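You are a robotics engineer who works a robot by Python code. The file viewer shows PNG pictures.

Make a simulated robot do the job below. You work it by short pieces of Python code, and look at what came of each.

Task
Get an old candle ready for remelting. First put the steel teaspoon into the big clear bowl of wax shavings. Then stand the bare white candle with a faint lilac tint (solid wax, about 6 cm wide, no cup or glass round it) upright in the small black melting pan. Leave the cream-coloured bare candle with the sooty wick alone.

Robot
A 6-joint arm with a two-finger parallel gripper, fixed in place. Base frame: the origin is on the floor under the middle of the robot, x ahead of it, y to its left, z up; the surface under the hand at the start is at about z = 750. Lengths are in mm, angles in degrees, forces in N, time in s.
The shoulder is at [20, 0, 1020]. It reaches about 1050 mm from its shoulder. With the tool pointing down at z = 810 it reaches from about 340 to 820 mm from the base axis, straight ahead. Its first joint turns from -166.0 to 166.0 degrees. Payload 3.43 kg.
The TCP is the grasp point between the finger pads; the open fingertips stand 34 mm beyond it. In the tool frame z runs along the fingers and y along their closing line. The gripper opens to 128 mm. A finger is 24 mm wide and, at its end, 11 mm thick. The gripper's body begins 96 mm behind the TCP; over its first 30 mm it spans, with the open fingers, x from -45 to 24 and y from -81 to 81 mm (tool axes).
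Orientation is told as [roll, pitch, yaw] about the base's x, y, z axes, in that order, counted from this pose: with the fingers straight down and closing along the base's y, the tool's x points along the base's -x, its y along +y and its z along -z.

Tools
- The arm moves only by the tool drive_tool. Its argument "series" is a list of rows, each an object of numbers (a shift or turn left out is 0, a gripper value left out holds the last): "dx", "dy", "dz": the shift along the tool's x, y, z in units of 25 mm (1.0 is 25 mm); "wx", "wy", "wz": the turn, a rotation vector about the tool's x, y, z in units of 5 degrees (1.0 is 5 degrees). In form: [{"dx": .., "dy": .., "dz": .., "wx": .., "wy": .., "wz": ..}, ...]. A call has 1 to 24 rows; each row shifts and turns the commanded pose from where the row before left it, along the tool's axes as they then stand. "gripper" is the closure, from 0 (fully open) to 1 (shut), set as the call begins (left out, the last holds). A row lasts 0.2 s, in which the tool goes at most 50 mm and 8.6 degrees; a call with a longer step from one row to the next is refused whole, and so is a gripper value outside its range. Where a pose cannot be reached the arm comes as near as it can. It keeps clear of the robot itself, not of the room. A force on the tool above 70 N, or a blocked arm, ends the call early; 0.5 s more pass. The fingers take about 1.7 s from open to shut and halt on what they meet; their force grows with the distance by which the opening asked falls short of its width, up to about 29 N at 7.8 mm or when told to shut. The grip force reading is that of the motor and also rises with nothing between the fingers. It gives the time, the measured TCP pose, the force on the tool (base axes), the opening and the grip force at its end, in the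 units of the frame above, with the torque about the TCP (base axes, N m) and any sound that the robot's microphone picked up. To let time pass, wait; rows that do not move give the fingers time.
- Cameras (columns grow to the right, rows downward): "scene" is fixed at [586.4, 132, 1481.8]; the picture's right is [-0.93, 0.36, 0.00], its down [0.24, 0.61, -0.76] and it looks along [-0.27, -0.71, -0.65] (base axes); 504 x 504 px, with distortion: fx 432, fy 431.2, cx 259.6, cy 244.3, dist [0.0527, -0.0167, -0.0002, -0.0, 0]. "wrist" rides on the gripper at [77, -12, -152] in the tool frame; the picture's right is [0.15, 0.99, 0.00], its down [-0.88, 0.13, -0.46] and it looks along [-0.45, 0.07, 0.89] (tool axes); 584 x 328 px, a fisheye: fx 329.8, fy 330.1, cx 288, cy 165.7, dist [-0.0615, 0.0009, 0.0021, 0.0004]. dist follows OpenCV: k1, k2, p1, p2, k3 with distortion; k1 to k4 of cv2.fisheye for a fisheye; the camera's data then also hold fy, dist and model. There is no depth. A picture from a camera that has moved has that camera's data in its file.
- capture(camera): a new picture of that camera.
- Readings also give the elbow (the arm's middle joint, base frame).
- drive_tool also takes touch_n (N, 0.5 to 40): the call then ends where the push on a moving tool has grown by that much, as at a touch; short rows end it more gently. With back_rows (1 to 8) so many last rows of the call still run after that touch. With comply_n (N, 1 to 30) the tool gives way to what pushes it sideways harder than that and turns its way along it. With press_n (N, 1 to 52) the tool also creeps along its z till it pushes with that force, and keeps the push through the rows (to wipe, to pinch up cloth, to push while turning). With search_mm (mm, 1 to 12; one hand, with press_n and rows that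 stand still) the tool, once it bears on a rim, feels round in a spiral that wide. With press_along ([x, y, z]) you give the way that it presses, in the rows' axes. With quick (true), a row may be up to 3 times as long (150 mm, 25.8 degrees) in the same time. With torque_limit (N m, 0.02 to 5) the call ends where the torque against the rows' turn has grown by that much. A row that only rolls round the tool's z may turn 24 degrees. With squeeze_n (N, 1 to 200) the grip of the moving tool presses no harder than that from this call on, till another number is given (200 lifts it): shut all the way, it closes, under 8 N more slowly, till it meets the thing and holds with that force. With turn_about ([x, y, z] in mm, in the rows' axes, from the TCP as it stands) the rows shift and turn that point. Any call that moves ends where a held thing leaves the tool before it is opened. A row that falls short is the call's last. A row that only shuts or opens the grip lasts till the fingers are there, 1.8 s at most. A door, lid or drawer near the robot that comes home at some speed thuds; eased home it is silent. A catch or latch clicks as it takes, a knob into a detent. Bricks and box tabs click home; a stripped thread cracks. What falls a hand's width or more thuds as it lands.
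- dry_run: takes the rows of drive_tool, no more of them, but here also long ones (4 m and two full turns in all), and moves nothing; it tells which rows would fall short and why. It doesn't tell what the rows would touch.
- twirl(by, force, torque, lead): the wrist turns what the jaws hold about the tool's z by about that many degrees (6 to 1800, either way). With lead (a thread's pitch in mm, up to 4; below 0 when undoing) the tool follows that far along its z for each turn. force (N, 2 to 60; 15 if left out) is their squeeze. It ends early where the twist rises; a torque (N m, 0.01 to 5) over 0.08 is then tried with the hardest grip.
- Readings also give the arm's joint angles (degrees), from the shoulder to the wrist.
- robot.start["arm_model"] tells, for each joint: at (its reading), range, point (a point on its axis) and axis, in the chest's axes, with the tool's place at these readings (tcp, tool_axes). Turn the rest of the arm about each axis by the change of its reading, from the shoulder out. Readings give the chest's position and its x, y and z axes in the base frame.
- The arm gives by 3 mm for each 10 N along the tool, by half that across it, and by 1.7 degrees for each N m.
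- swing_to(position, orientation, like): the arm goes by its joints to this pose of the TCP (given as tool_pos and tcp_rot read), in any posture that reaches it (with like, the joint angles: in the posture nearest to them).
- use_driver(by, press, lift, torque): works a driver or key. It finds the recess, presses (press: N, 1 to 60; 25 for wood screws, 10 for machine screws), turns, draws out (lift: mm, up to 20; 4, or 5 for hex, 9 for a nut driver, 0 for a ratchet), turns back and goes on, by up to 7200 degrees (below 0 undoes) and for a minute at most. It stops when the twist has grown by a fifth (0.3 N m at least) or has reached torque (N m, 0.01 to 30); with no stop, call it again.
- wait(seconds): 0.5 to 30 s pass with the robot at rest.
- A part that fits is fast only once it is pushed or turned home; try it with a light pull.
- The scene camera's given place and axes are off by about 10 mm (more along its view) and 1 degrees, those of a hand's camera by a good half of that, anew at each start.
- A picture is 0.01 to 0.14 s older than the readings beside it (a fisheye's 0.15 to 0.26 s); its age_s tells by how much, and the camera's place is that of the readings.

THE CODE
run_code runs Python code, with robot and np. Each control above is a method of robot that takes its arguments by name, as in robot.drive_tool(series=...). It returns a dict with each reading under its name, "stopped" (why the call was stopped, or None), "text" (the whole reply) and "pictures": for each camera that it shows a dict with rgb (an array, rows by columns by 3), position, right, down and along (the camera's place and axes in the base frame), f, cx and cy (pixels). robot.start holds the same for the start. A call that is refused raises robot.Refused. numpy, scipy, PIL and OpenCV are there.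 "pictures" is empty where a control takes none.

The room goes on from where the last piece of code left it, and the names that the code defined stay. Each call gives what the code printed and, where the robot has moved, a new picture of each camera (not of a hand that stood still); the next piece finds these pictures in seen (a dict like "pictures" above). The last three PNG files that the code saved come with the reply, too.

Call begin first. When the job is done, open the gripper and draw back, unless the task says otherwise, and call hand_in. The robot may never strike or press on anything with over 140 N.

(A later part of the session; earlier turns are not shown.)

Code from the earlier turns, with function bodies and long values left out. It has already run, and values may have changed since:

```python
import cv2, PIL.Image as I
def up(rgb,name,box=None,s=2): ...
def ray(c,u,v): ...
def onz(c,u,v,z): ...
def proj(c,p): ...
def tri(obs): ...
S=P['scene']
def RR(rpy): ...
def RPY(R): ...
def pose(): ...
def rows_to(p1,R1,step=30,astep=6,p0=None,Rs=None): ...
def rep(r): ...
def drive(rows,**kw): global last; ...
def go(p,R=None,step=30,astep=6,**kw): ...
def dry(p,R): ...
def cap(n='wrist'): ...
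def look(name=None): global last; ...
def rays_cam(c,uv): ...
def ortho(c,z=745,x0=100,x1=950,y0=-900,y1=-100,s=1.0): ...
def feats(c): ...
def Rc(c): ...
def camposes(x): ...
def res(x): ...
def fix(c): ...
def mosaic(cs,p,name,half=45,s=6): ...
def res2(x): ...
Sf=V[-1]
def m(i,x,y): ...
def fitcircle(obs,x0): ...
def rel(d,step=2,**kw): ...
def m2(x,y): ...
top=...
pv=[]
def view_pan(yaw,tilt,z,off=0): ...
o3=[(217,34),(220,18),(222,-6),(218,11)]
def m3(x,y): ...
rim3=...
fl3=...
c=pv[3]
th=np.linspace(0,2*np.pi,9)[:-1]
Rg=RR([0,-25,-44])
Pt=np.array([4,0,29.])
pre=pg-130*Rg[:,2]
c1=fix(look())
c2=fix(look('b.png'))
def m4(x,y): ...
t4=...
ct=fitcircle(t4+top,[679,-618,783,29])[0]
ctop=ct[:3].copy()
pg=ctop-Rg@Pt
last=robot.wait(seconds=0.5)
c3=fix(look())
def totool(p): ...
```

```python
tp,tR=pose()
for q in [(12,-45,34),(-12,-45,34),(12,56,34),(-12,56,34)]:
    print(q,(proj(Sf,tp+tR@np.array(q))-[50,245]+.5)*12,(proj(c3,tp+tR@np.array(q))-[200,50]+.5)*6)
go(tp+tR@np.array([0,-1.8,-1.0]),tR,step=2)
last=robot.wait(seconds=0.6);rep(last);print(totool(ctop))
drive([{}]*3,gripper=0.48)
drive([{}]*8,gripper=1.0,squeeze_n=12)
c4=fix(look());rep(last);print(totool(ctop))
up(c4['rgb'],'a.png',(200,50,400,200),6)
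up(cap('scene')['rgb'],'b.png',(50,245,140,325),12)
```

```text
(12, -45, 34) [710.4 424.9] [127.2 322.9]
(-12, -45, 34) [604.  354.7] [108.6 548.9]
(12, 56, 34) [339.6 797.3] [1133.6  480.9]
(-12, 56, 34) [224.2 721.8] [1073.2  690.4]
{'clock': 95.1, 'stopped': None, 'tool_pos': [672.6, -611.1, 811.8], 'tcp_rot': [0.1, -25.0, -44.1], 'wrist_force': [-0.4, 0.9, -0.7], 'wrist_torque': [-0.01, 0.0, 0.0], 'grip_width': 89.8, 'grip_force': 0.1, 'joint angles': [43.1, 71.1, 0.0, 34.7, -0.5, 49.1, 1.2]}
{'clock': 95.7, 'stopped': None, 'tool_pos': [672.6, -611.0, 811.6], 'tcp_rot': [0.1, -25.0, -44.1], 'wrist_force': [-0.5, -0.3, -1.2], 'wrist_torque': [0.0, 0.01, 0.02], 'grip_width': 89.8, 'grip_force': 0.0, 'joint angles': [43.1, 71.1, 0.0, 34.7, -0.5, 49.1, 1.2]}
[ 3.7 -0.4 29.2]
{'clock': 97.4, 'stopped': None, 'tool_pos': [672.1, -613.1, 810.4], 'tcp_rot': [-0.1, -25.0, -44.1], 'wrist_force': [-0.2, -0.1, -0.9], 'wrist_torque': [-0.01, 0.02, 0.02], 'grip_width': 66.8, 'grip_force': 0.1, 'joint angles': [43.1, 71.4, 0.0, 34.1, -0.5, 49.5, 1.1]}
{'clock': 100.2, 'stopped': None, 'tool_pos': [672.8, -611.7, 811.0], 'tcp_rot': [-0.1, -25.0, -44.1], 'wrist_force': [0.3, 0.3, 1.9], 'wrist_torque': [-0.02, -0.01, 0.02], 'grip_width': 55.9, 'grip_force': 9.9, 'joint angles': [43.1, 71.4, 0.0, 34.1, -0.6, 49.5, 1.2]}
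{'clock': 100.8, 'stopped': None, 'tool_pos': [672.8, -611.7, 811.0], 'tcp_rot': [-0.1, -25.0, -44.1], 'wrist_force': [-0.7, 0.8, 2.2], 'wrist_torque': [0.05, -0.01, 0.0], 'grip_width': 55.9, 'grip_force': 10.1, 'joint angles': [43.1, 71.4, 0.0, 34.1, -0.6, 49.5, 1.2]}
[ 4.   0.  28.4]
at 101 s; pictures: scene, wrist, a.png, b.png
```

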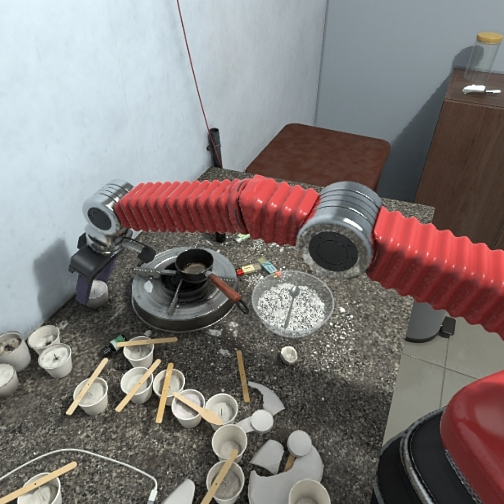

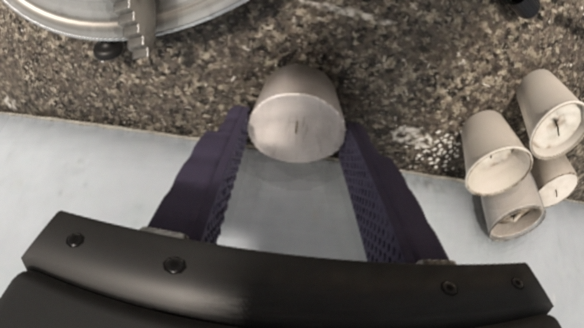

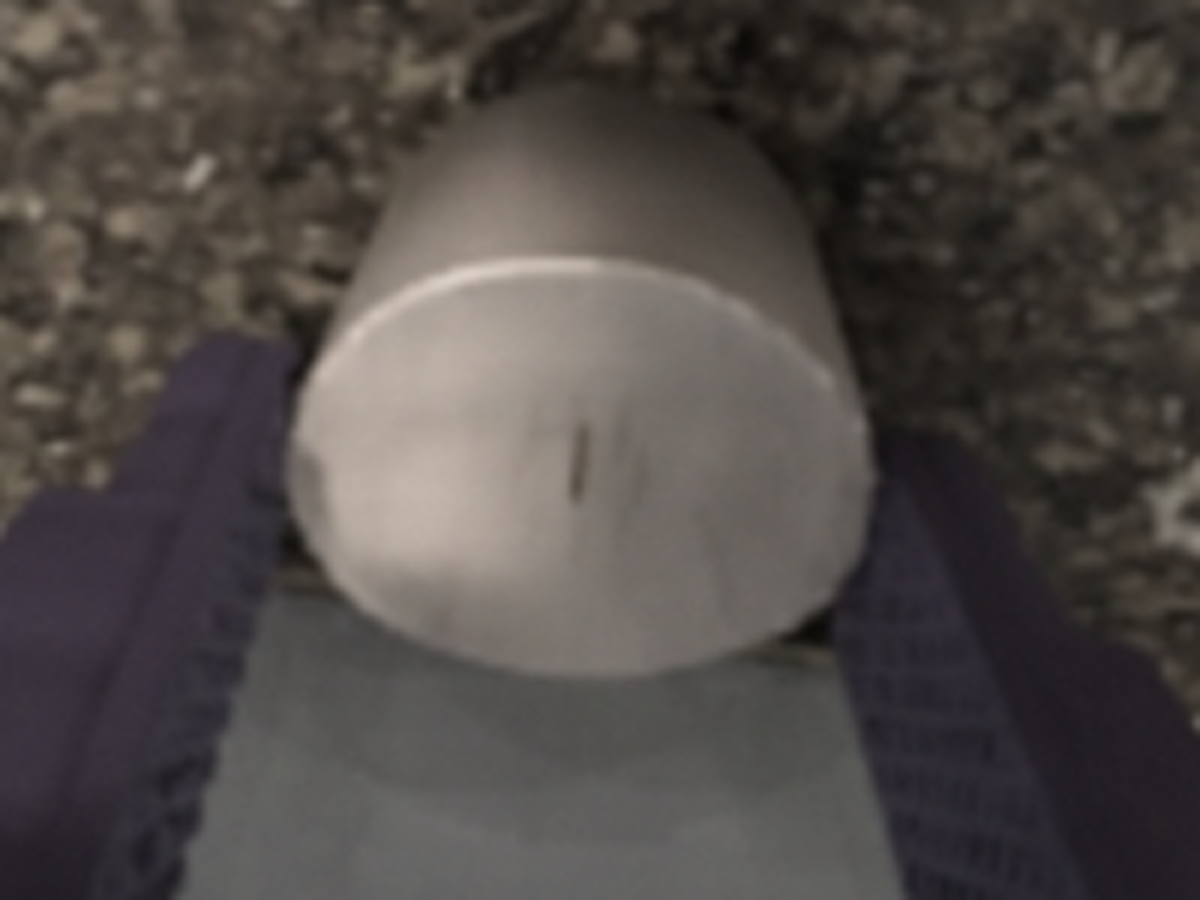

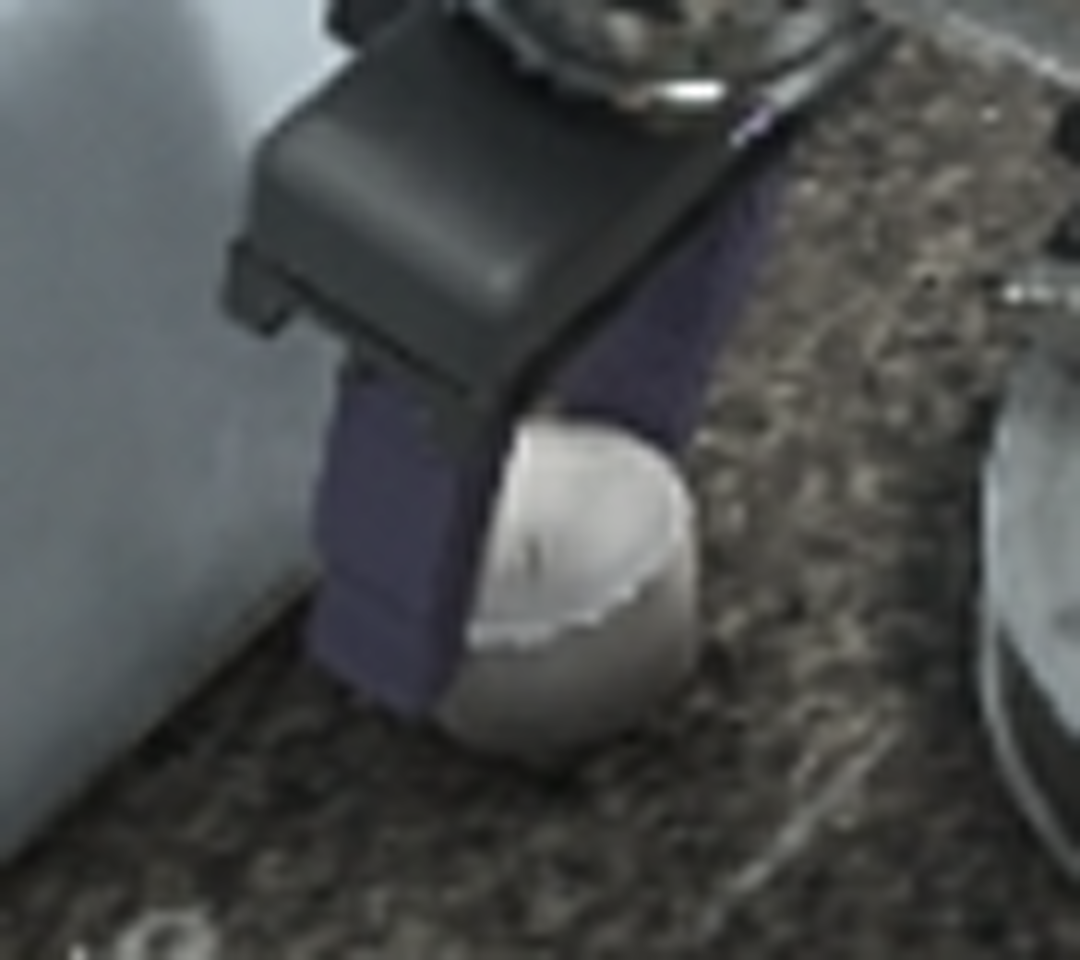

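```python
Pc=totool(ctop)
rel([-2,2,15],3)
c5=fix(look());rep(last)
up(c5['rgb'],'a.png',(200,50,400,200),6)
up(cap('scene')['rgb'],'b.png',(50,245,140,325),12)
p,R=pose()
dry([650,-592,925],Rg)
```

```text
{'clock': 102.4, 'stopped': None, 'tool_pos': [669.6, -610.6, 828.0], 'tcp_rot': [-0.1, -25.0, -43.9], 'wrist_force': [-0.3, -0.7, 0.0], 'wrist_torque': [0.02, 0.03, 0.0], 'grip_width': 55.9, 'grip_force': 9.4, 'joint angles': [43.1, 69.6, 0.0, 35.3, -0.6, 50.1, 1.2]}
{'clock': 103.0, 'stopped': None, 'tool_pos': [669.6, -610.6, 827.6], 'tcp_rot': [-0.1, -25.0, -43.9], 'wrist_force': [0.6, -0.2, -0.6], 'wrist_torque': [0.02, -0.03, -0.01], 'grip_width': 55.9, 'grip_force': 9.9, 'joint angles': [43.1, 69.6, 0.0, 35.3, -0.6, 50.1, 1.2]}
every row is in reach
at 103 s; pictures: scene, wrist, a.png, b.png
```

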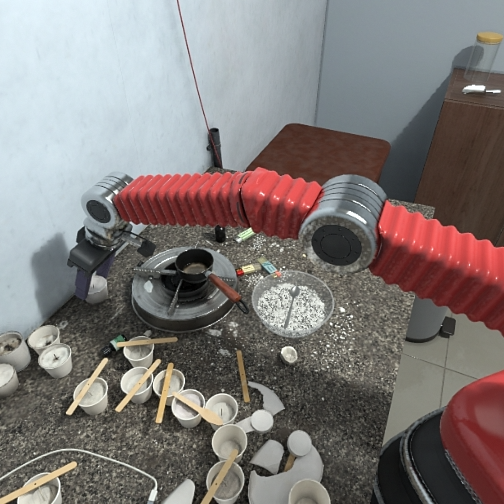

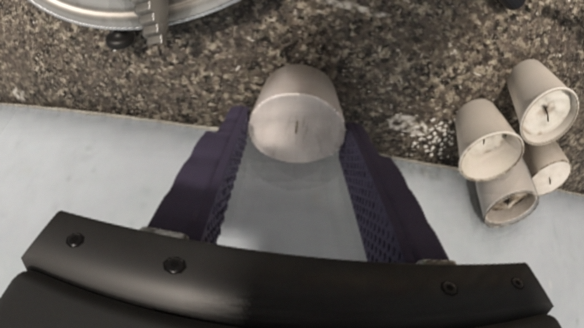

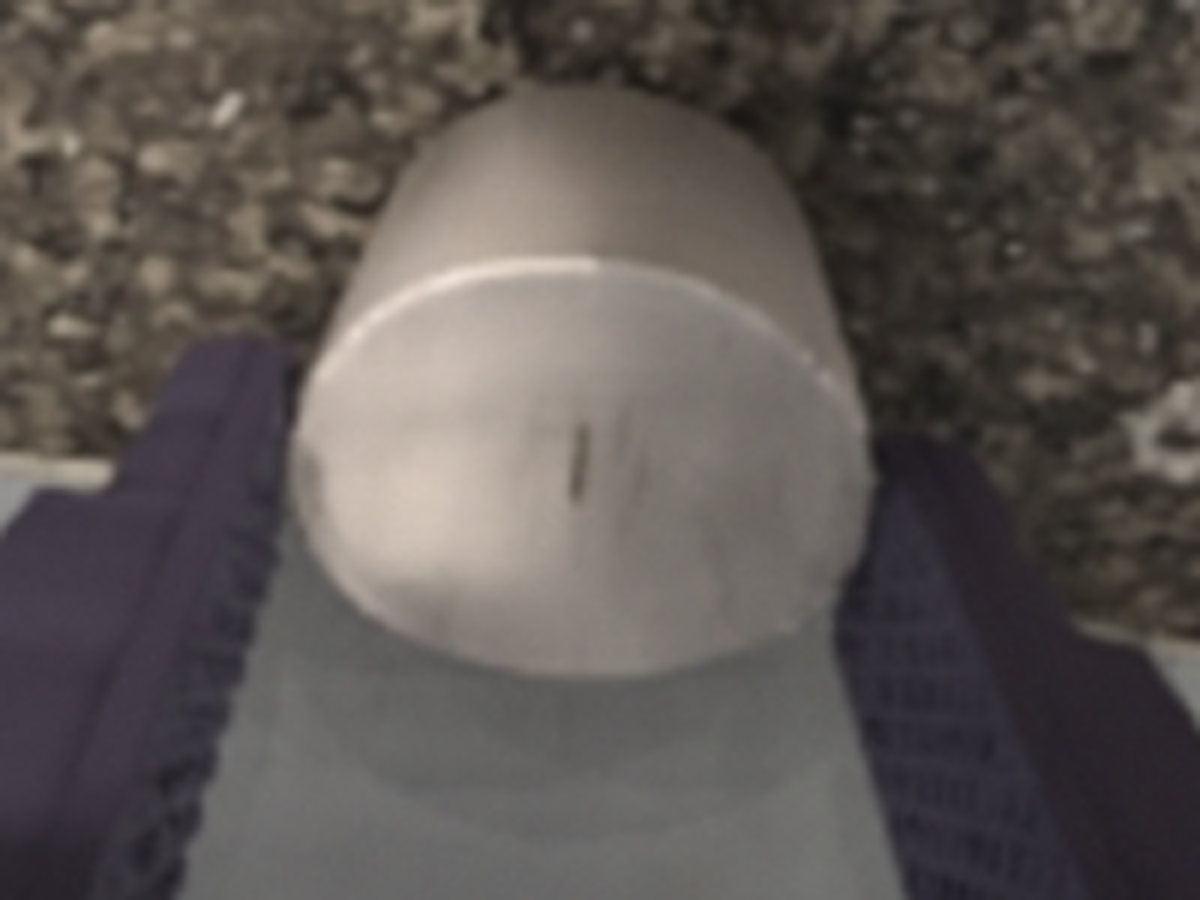

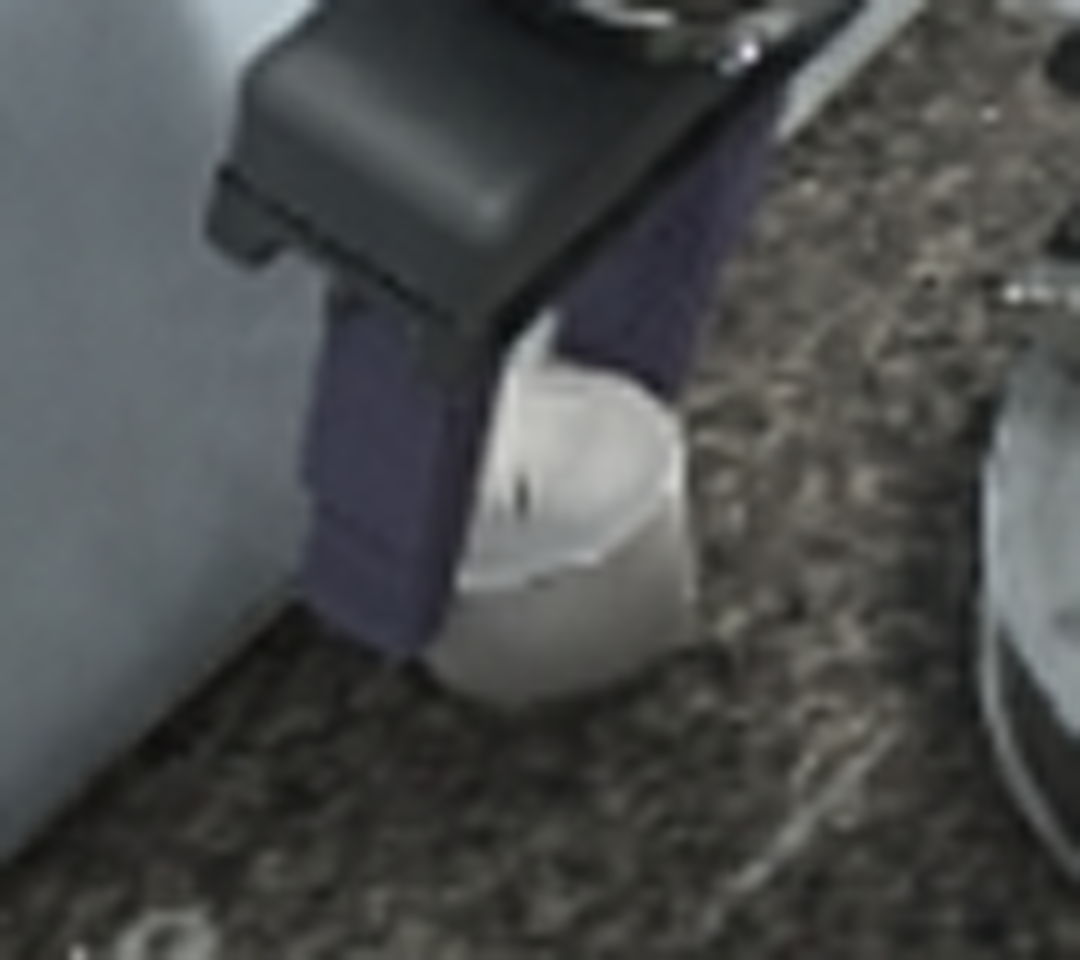

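```python
go([655,-597,935],Rg,step=10)
Rp=RR([0,-25,-48])
pc=np.array([461,-568.8])
def tcp_for(ztop): return np.r_[pc,ztop]-Rp@Pc
go(tcp_for(908),Rp,step=12)
last=robot.wait(seconds=0.5)
go(tcp_for(886),Rp,step=4,touch_n=3)
c6=fix(look());rep(last)
def candle():
    tp,tR=pose();return tp+tR@Pc
print(candle())
def overlay(c,name,box,s,circs):
    im=cv2.resize(c['rgb'][box[1]:box[3],box[0]:box[2]],None,fx=s,fy=s,interpolation=cv2.INTER_CUBIC)
    th=np.linspace(0,2*np.pi,37)
    for (p,r,col) in circs:
        uv=(proj(c,np.c_[p[0]+r*np.cos(th),p[1]+r*np.sin(th),np.full(37,p[2])])-box[:2]+.5)*s
        for q in uv: cv2.circle(im,(int(q[0]),int(q[1])),2,col,-1)
    I.fromarray(im).save(name)
def show(c):
    cz=[(np.r_[pc,841],40.3,(255,0,0)),(candle(),28.5,(0,255,0)),(candle()-[0,0,35.5],23,(0,0,255))]
    overlay(c,'a.png',(190,20,400,200),5,cz)
    overlay(fix(cap('scene')),'b.png',(150,220,240,300),12,cz)
show(c6)
```

```text
{'clock': 105.7, 'stopped': None, 'tool_pos': [656.4, -596.7, 933.9], 'tcp_rot': [-0.2, -24.8, -43.9], 'wrist_force': [0.0, 0.5, -0.8], 'wrist_torque': [0.02, 0.0, 0.01], 'grip_width': 55.9, 'grip_force': 9.9, 'joint angles': [43.1, 59.4, 0.0, 39.7, -0.5, 55.9, 1.1]}
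{'clock': 109.5, 'stopped': None, 'tool_pos': [454.2, -561.1, 934.4], 'tcp_rot': [0.1, -24.7, -47.9], 'wrist_force': [-0.2, -0.2, -0.8], 'wrist_torque': [0.01, -0.01, -0.02], 'grip_width': 55.9, 'grip_force': 10.4, 'joint angles': [53.1, 31.3, 0.0, 90.2, 3.9, 34.0, -7.9]}
{'clock': 111.7, 'stopped': None, 'tool_pos': [454.2, -563.9, 915.4], 'tcp_rot': [0.3, -25.1, -48.1], 'wrist_force': [0.2, 0.6, -0.8], 'wrist_torque': [0.01, -0.01, 0.02], 'grip_width': 55.9, 'grip_force': 9.7, 'joint angles': [53.2, 32.8, 0.0, 90.9, 4.8, 31.4, -8.7]}
{'clock': 112.3, 'stopped': None, 'tool_pos': [454.3, -563.9, 915.5], 'tcp_rot': [0.3, -25.1, -48.1], 'wrist_force': [0.0, 1.2, -1.0], 'wrist_torque': [-0.02, 0.0, -0.03], 'grip_width': 55.9, 'grip_force': 9.9, 'joint angles': [53.2, 32.7, 0.0, 90.9, 4.8, 31.4, -8.7]}
[ 460.1 -570.   888. ]
at 112 s; pictures: scene, wrist, a.png, b.png
```

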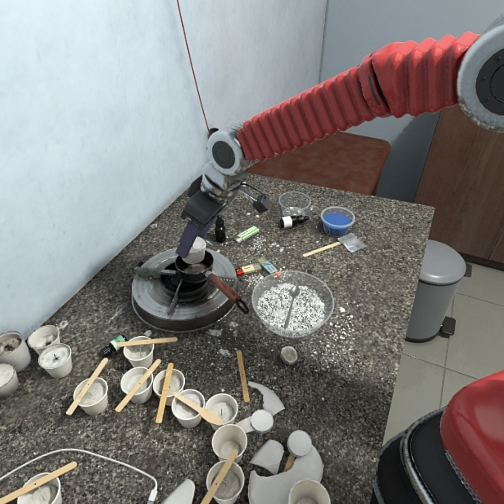

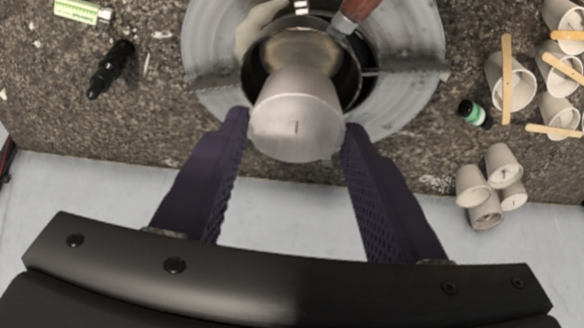

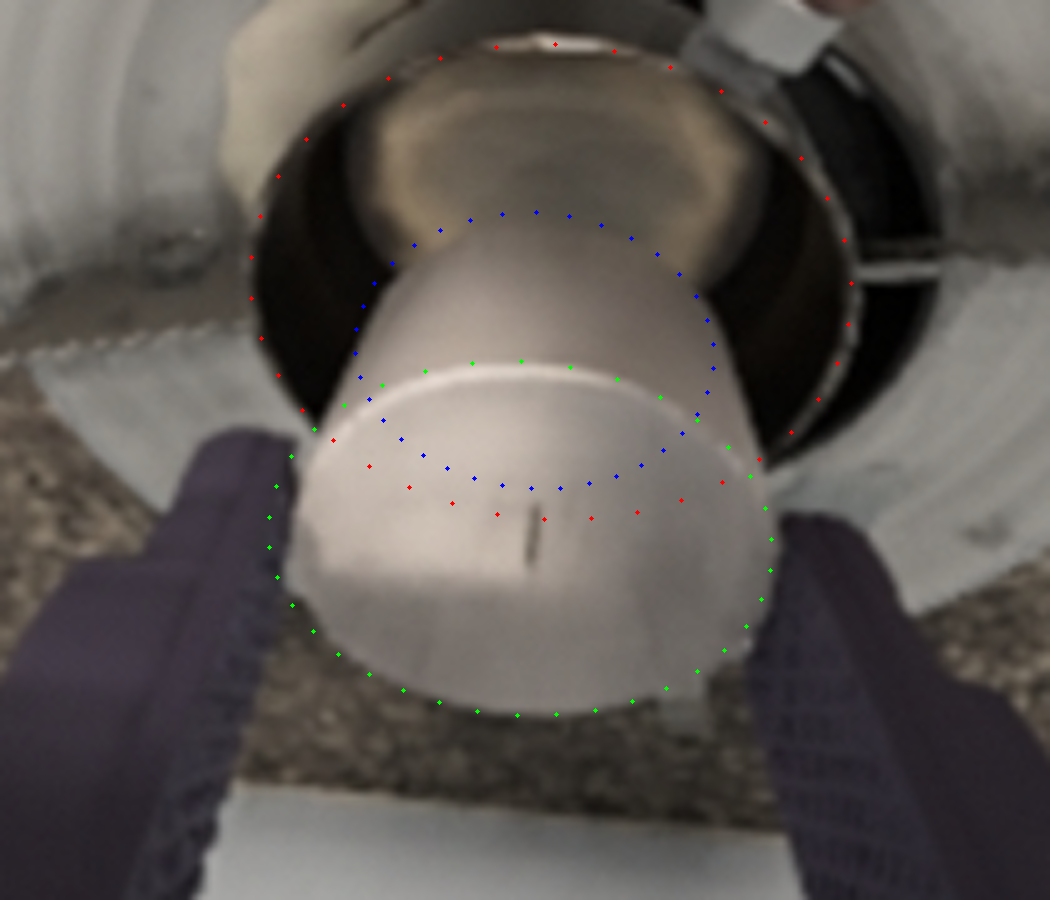

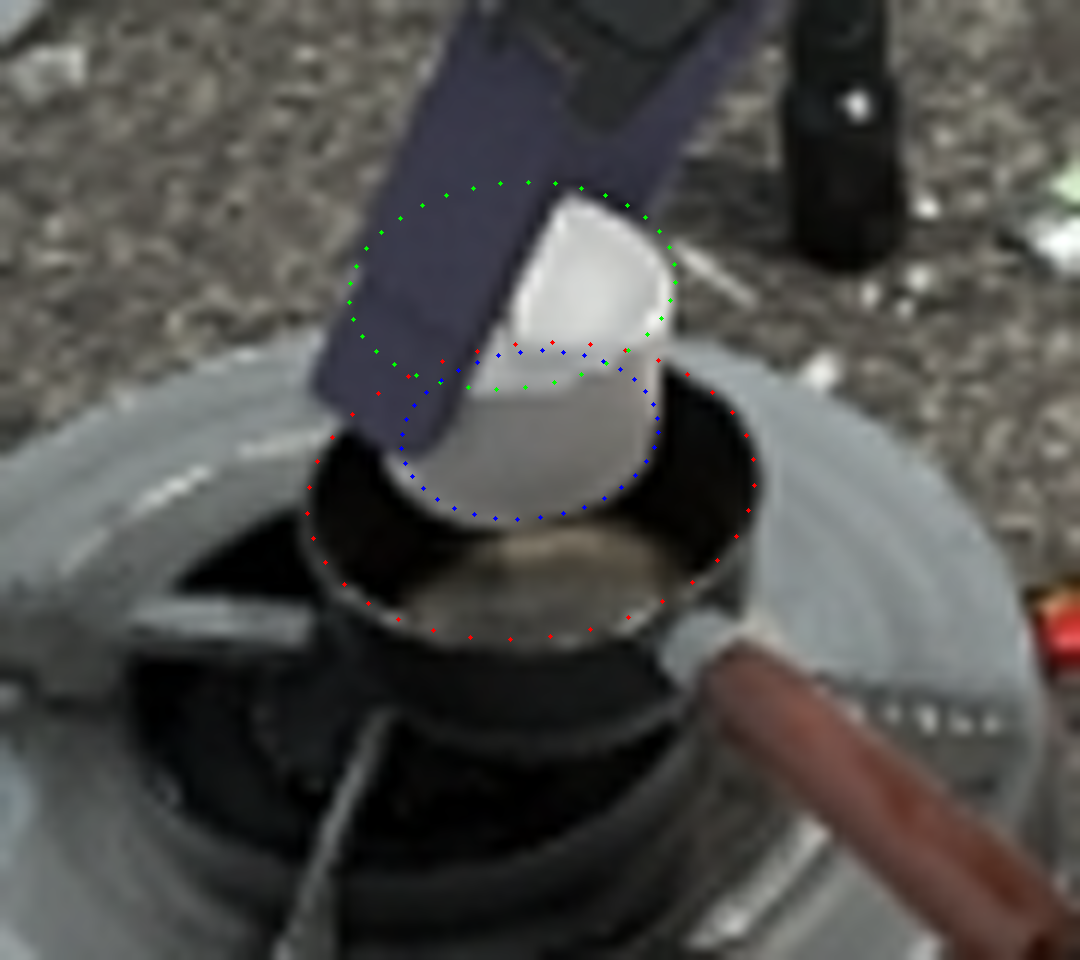

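```python
Pc=Pc+[0,1.0,0]
go(tcp_for(868),Rp,step=3,touch_n=2.5)
last=robot.wait(seconds=0.5);print(candle())
go(tcp_for(856),Rp,step=2,touch_n=2)
c7=fix(look());rep(last);print(candle())
def corners():
    tp,tR=pose();w=last['grip_width']/2
    return np.array([tp+tR@np.array(q) for q in [(12,w+11,34),(12,-w-11,34)]])
print(corners(),np.linalg.norm(corners()[:,:2]-pc,axis=1))
show(c7)
```

```text
{'clock': 114.1, 'stopped': None, 'tool_pos': [455.0, -563.4, 893.7], 'tcp_rot': [-0.6, -24.9, -47.8], 'wrist_force': [0.2, 0.3, -1.7], 'wrist_torque': [0.0, 0.0, 0.01], 'grip_width': 55.9, 'grip_force': 10.0, 'joint angles': [53.0, 34.3, 0.0, 91.7, 3.5, 29.2, -7.8]}
[ 461.1 -569.1  866.4]
{'clock': 116.3, 'stopped': None, 'tool_pos': [454.5, -563.0, 883.0], 'tcp_rot': [0.4, -25.1, -48.1], 'wrist_force': [0.3, -0.5, -1.1], 'wrist_torque': [0.0, -0.01, 0.01], 'grip_width': 55.9, 'grip_force': 9.9, 'joint angles': [53.2, 34.9, 0.0, 92.3, 5.2, 27.9, -9.1]}
{'clock': 116.9, 'stopped': None, 'tool_pos': [454.6, -563.0, 883.1], 'tcp_rot': [0.4, -25.1, -48.1], 'wrist_force': [0.2, 0.2, 0.4], 'wrist_torque': [-0.02, -0.01, 0.0], 'grip_width': 55.9, 'grip_force': 10.1, 'joint angles': [53.2, 34.9, 0.0, 92.3, 5.2, 28.0, -9.1]}
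[ 461.1 -568.4  855.6]
[[ 486.1 -539.4  847.5]
 [ 428.2 -591.6  847. ]] [38.6 39.9]
at 117 s; pictures: scene, wrist, a.png, b.png
```

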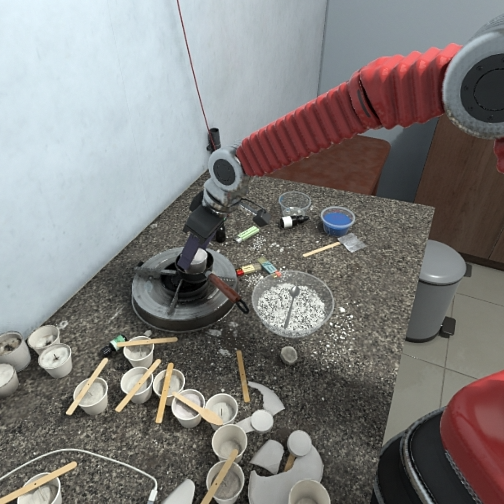

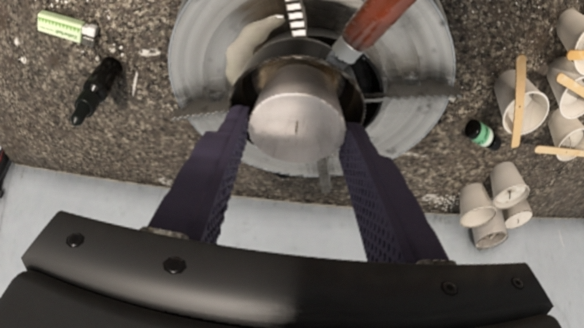

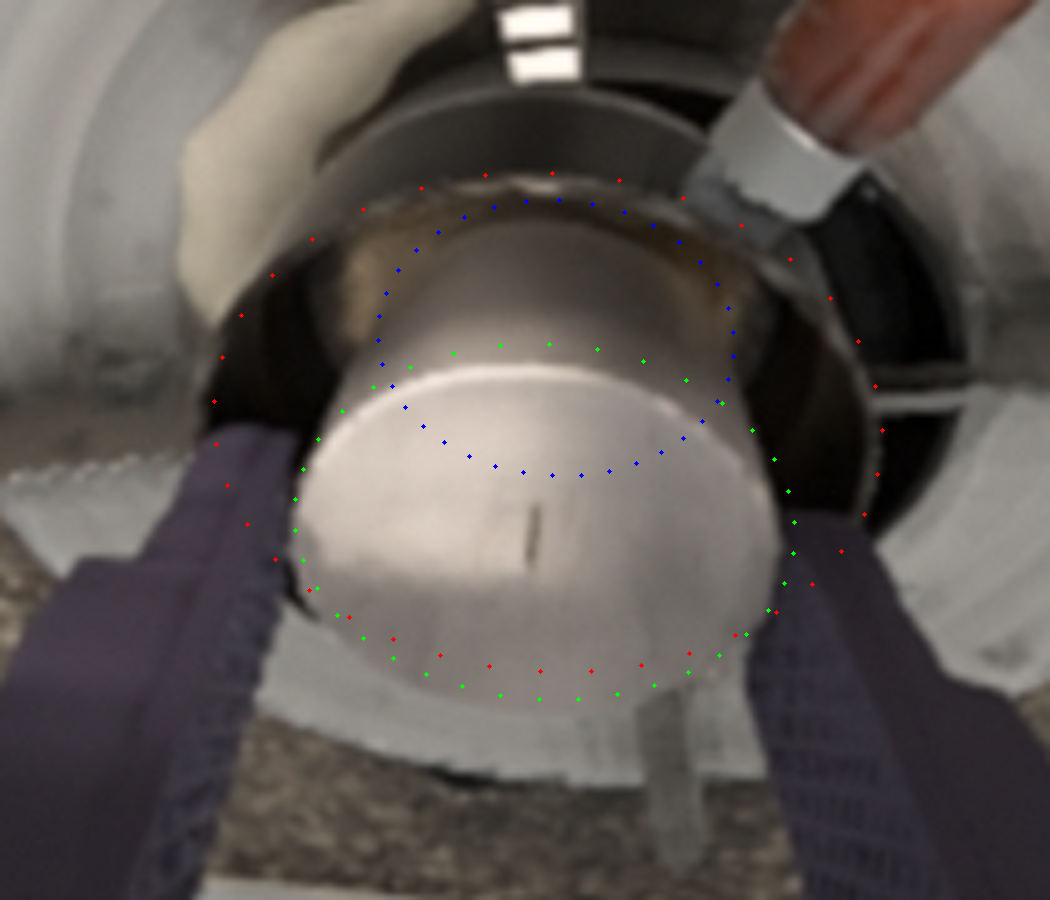

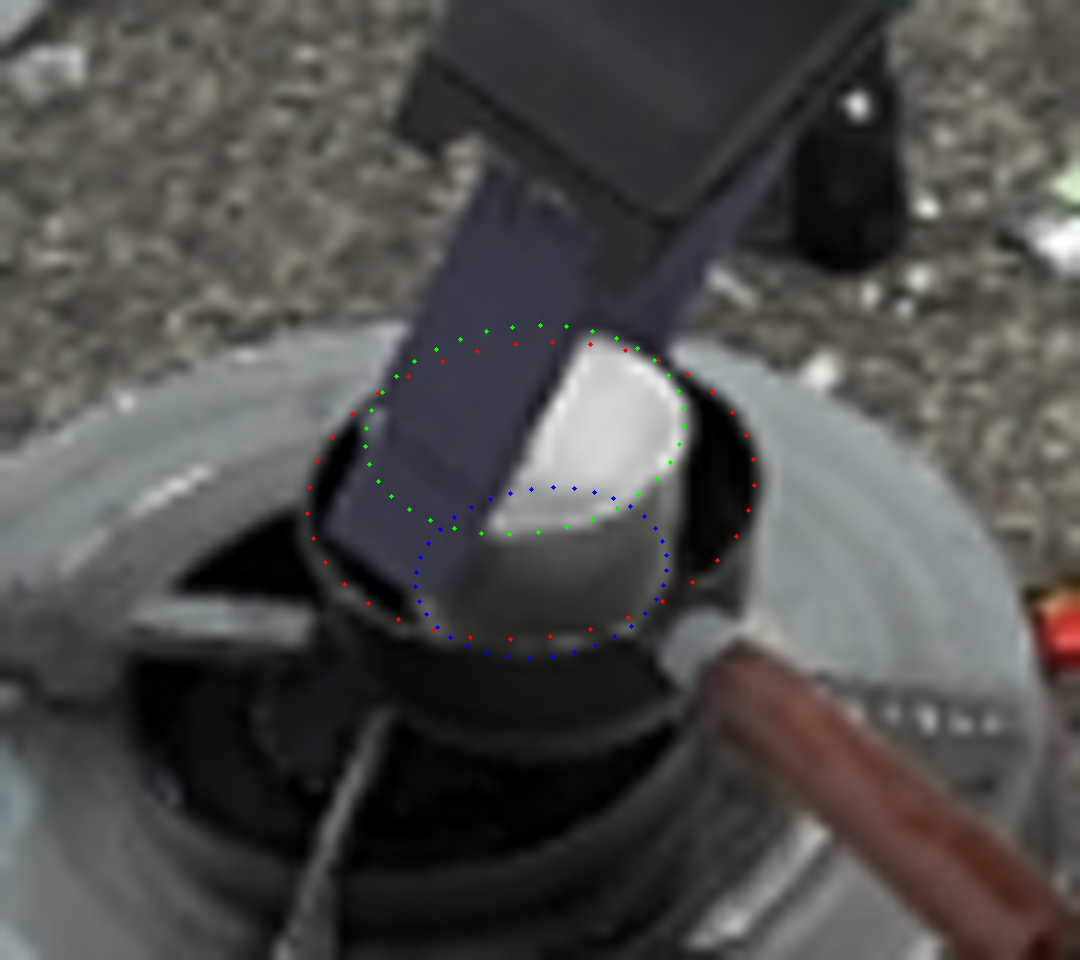

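```python
rel([0,0,-4.5],0.75,touch_n=1.5)
c8=fix(look());rep(last);print(candle())
print(corners(),np.linalg.norm(corners()[:,:2]-pc,axis=1))
show(c8)
```

```text
{'clock': 118.3, 'stopped': None, 'tool_pos': [455.5, -564.5, 879.6], 'tcp_rot': [0.4, -25.1, -48.1], 'wrist_force': [-0.6, 0.3, -0.7], 'wrist_torque': [0.0, -0.02, 0.0], 'grip_width': 55.9, 'grip_force': 10.4, 'joint angles': [53.2, 35.4, 0.0, 92.2, 5.2, 27.5, -9.2]}
{'clock': 118.9, 'stopped': None, 'tool_pos': [455.5, -564.5, 879.7], 'tcp_rot': [0.4, -25.1, -48.1], 'wrist_force': [-0.4, -0.1, -1.4], 'wrist_torque': [0.02, -0.04, -0.01], 'grip_width': 55.9, 'grip_force': 9.7, 'joint angles': [53.2, 35.4, 0.0, 92.2, 5.2, 27.5, -9.2]}
[ 462.  -569.9  852.2]
[[ 487.  -540.9  844.1]
 [ 429.1 -593.1  843.6]] [38.1 40.1]
at 119 s; pictures: scene, wrist, a.png, b.png
```

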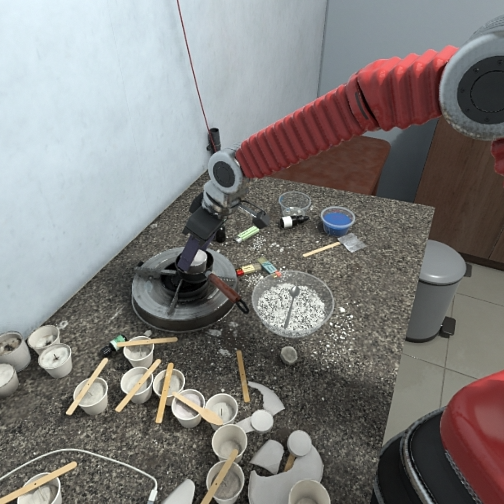

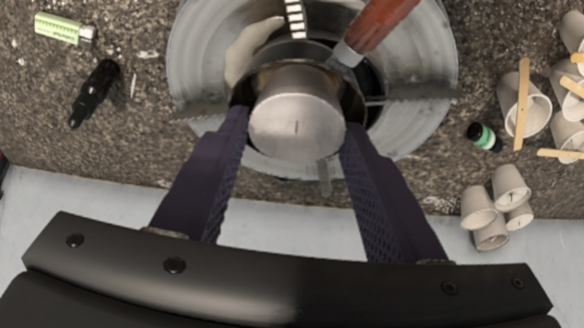

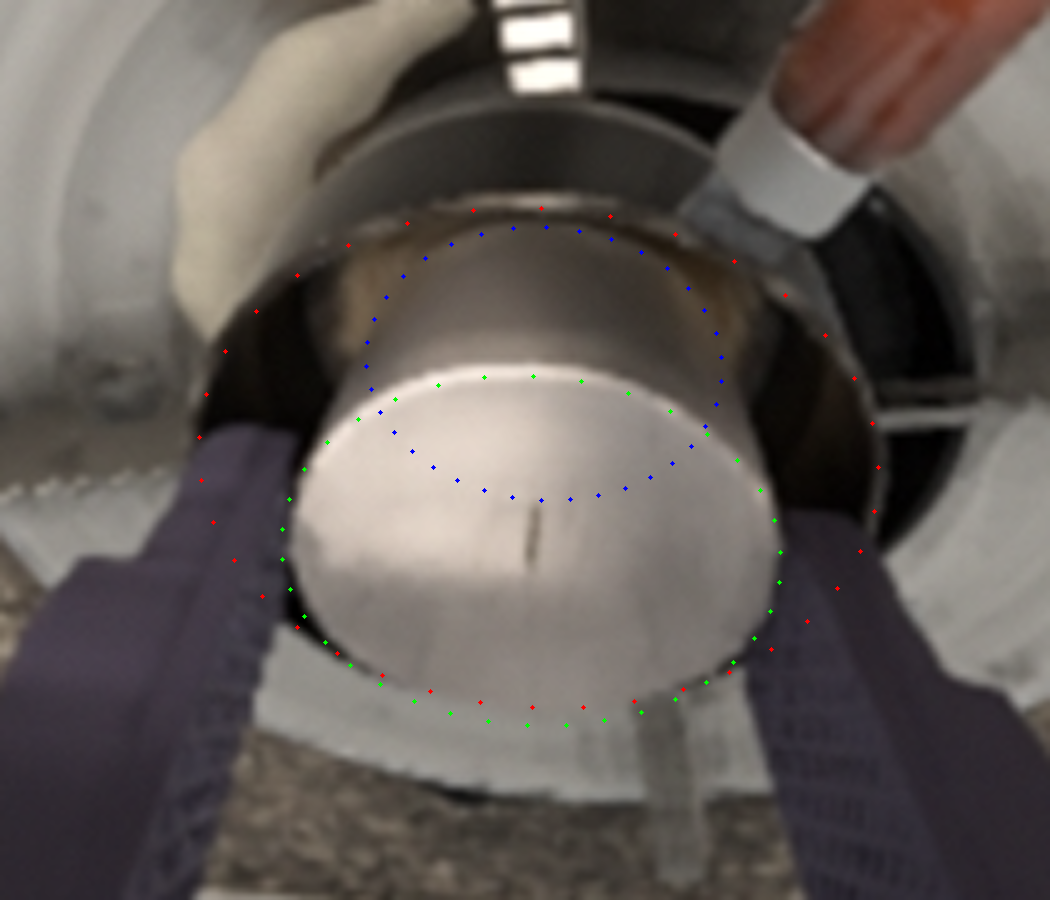

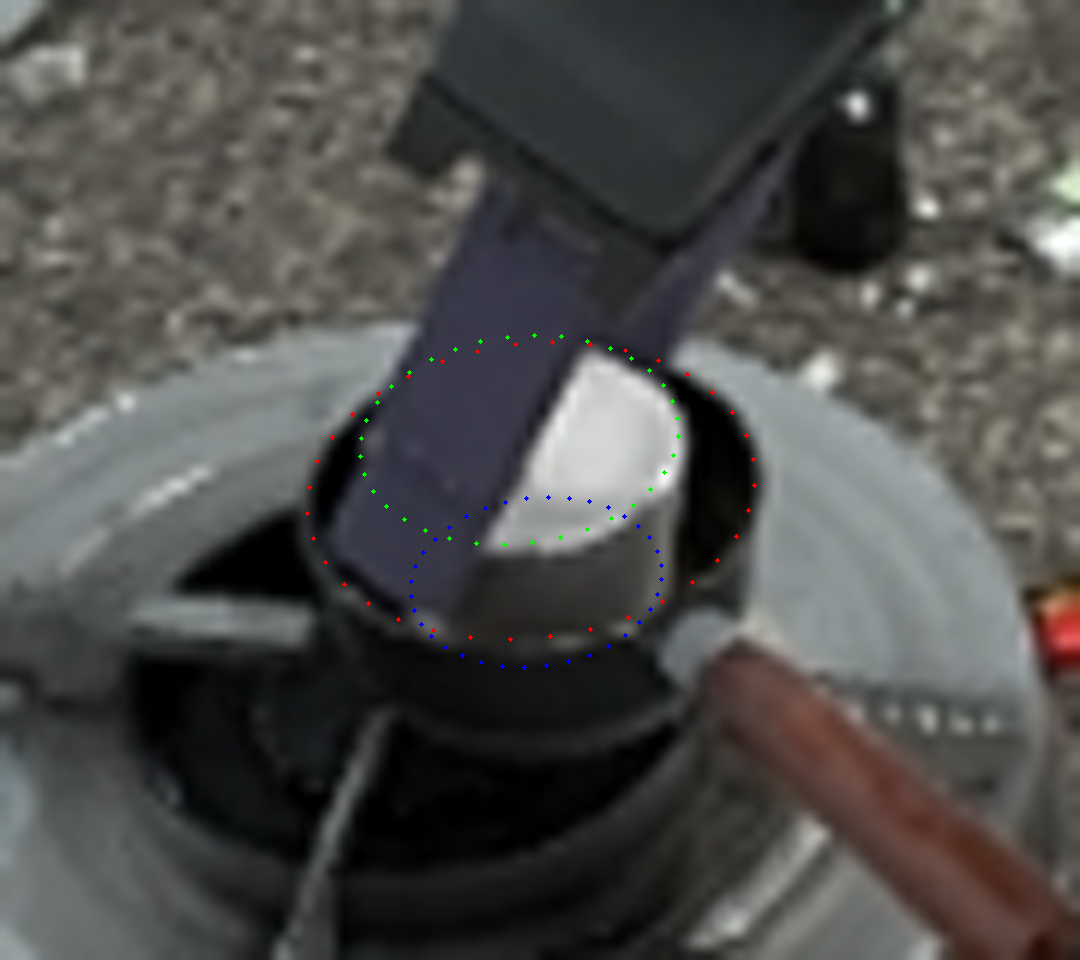

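```python
rel([0,0,-1.2],0.4,touch_n=1.5)
last=robot.wait(seconds=0.6);print(candle(),corners())
r=drive([{}]*5,gripper=1-61/128);print(r['text'])
c9=fix(look());rep(last)
show(c9)
```

```text
{'clock': 119.9, 'stopped': None, 'tool_pos': [455.1, -564.2, 879.1], 'tcp_rot': [0.4, -25.1, -48.1], 'wrist_force': [0.1, -0.6, -0.9], 'wrist_torque': [0.04, -0.02, 0.0], 'grip_width': 55.9, 'grip_force': 10.0, 'joint angles': [53.2, 35.4, 0.0, 92.3, 5.3, 27.4, -9.2]}
[ 461.6 -569.6  851.7] [[ 486.6 -540.6  843.6]
 [ 428.7 -592.8  843.1]]
{'clock': 121.9, 'stopped': None, 'tool_pos': [454.9, -562.4, 877.8], 'tcp_rot': [0.3, -25.1, -48.1], 'wrist_force': [1.1, 0.0, 0.3], 'wrist_torque': [-0.01, 0.01, 0.03], 'grip_width': 60.7, 'grip_force': 0.0, 'joint angles': [53.1, 35.4, 0.0, 92.3, 5.2, 27.4, -9.2]}
clock: 121.9
tool_pos: [454.9, -562.4, 877.8]
tcp_rot: [0.3, -25.1, -48.1]
wrist_force: [1.1, 0.0, 0.3]
mean force: [-0.01, -0.06, 0.24]
wrist_torque: [-0.01, 0.01, 0.03]
grip_width: 60.7
grip_force: 0.0
joint angles: [53.1, 35.4, 0.0, 92.3, 5.2, 27.4, -9.2]
elbow: [180.4, -211.5, 1320.0]
joints allow a turn about the tool's z of: [180.0, -160.0]
chest position: [0.6, -0.5, 1018.1]
chest axes: [[1.0, 0.0, -0.0003], [0.0, 1.0, 0.0], [0.0003, 0.0, 1.0]]
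{'clock': 122.5, 'stopped': None, 'tool_pos': [454.9, -562.4, 877.8], 'tcp_rot': [0.3, -25.1, -48.1], 'wrist_force': [0.7, -0.6, 0.2], 'wrist_torque': [-0.01, -0.01, -0.01], 'grip_width': 60.7, 'grip_force': 0.0, 'joint angles': [53.1, 35.4, 0.0, 92.3, 5.2, 27.4, -9.2]}
at 123 s; pictures: scene, wrist, a.png, b.png
```

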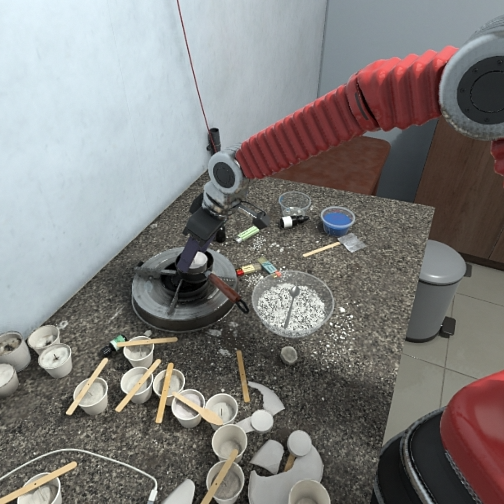

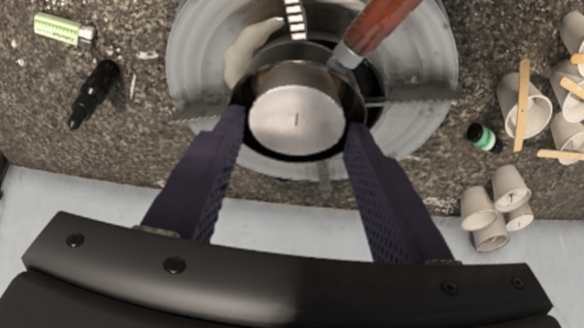

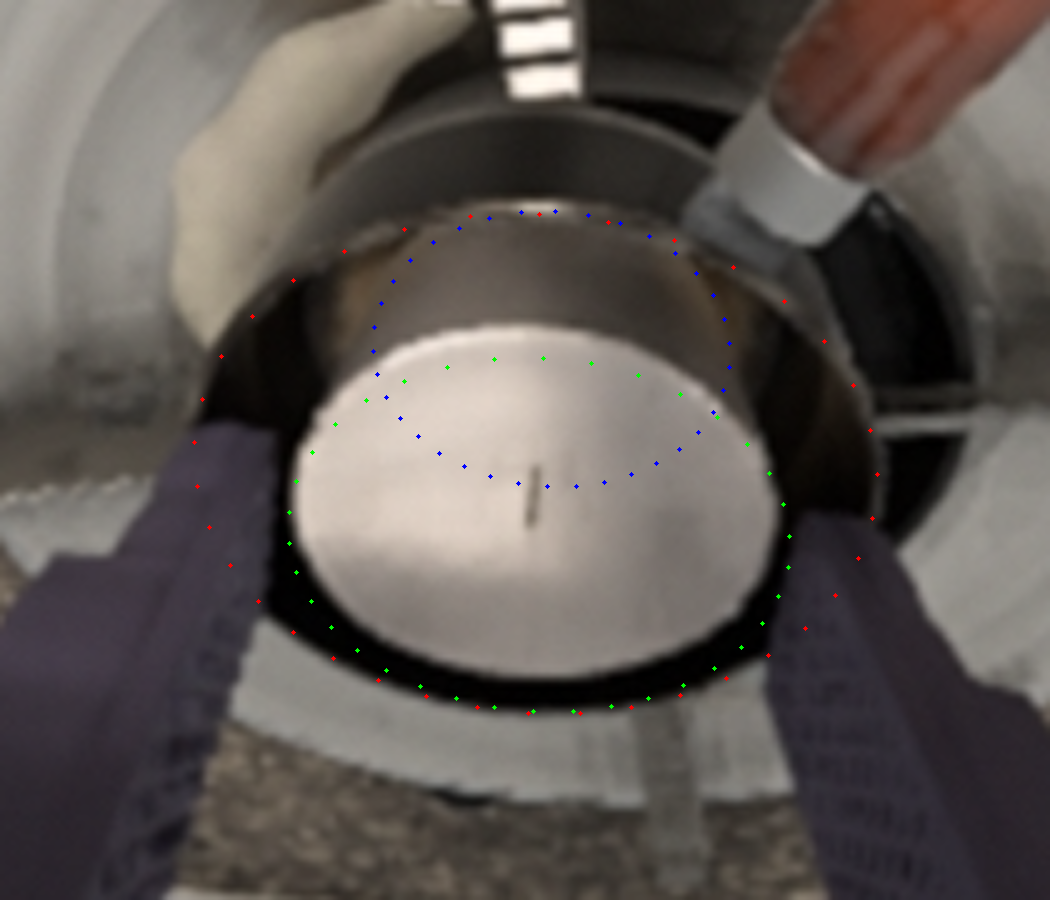

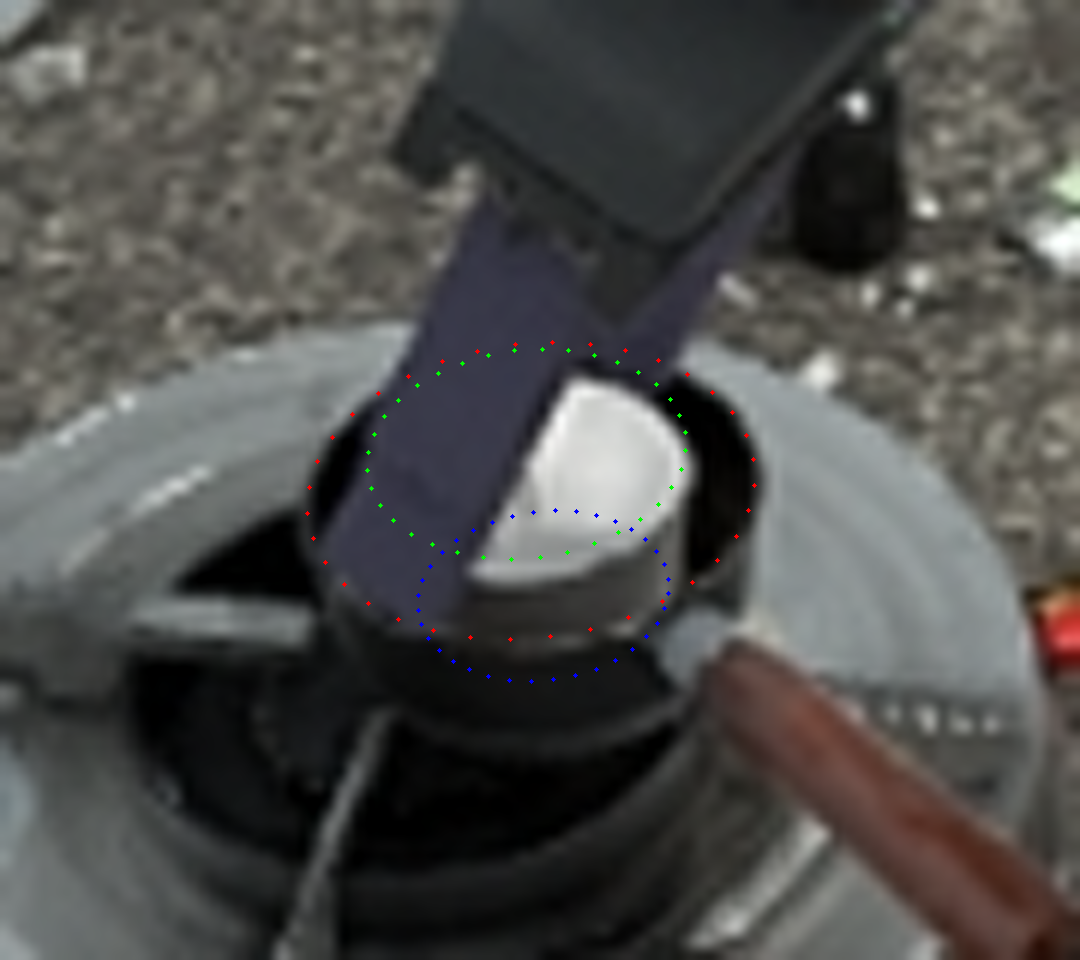

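```python
rel([0,0,25],5)
go([450,-555,960],Rp,step=15,gripper=0.0)
go([450,-555,960],RR([0,0,-48]),astep=5)
c10=fix(look())
overlay(c10,'a.png',(190,30,400,210),5,[(np.r_[pc,841],40.3,(255,0,0)),(np.r_[pc,844.5],28.5,(0,255,0))])
go([400,-500,1080],RR([0,0,-48]),step=25)
go([127,-420,1109],RR([0,0,0]),step=30)
last=robot.wait(seconds=2)
s=cap('scene')
up(s['rgb'],'b.png',(0,160,380,504),3)
d=np.abs(cv2.GaussianBlur(s['rgb'].astype(np.float32),(3,3),0)-cv2.GaussianBlur(S['rgb'].astype(np.float32),(3,3),0)).max(2)
up(np.clip(d*4,0,255).astype(np.uint8),'c.png',None,2)
```

```text
{'clock': 124.1, 'stopped': None, 'tool_pos': [454.1, -564.1, 902.7], 'tcp_rot': [0.4, -25.1, -48.1], 'wrist_force': [-0.5, 0.1, -0.2], 'wrist_torque': [0.01, 0.0, -0.02], 'grip_width': 60.8, 'grip_force': 0.2, 'joint angles': [53.3, 33.6, 0.0, 91.3, 4.9, 30.2, -8.9]}
{'clock': 125.4, 'stopped': None, 'tool_pos': [449.8, -554.0, 961.2], 'tcp_rot': [0.0, -24.7, -48.0], 'wrist_force': [-0.3, 0.4, 0.1], 'wrist_torque': [0.04, 0.04, -0.05], 'grip_width': 127.7, 'grip_force': 0.1, 'joint angles': [53.0, 28.6, 0.0, 90.5, 3.5, 36.3, -7.4]}
{'clock': 126.9, 'stopped': None, 'tool_pos': [450.2, -554.3, 959.5], 'tcp_rot': [-0.2, -0.2, -48.0], 'wrist_force': [-0.1, 0.2, 0.1], 'wrist_torque': [-0.01, -0.03, 0.01], 'grip_width': 127.7, 'grip_force': 0.0, 'joint angles': [52.2, 43.6, 0.0, 61.8, -0.2, 74.5, -4.1]}
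{'clock': 129.1, 'stopped': None, 'tool_pos': [401.7, -502.0, 1080.2], 'tcp_rot': [0.0, 0.2, -47.9], 'wrist_force': [-0.1, 0.1, 0.3], 'wrist_torque': [-0.02, -0.03, 0.0], 'grip_width': 127.7, 'grip_force': 0.2, 'joint angles': [52.8, 28.9, 0.0, 69.1, 0.0, 82.2, -4.7]}
{'clock': 131.5, 'stopped': None, 'tool_pos': [125.7, -419.3, 1109.6], 'tcp_rot': [0.1, -0.3, -0.3], 'wrist_force': [-0.1, -0.1, 0.1], 'wrist_torque': [-0.01, 0.03, 0.02], 'grip_width': 127.7, 'grip_force': 0.0, 'joint angles': [75.9, -1.0, 0.0, 104.8, 0.2, 76.3, -75.7]}
at 134 s; pictures: scene, wrist, a.png, b.png, c.png
```

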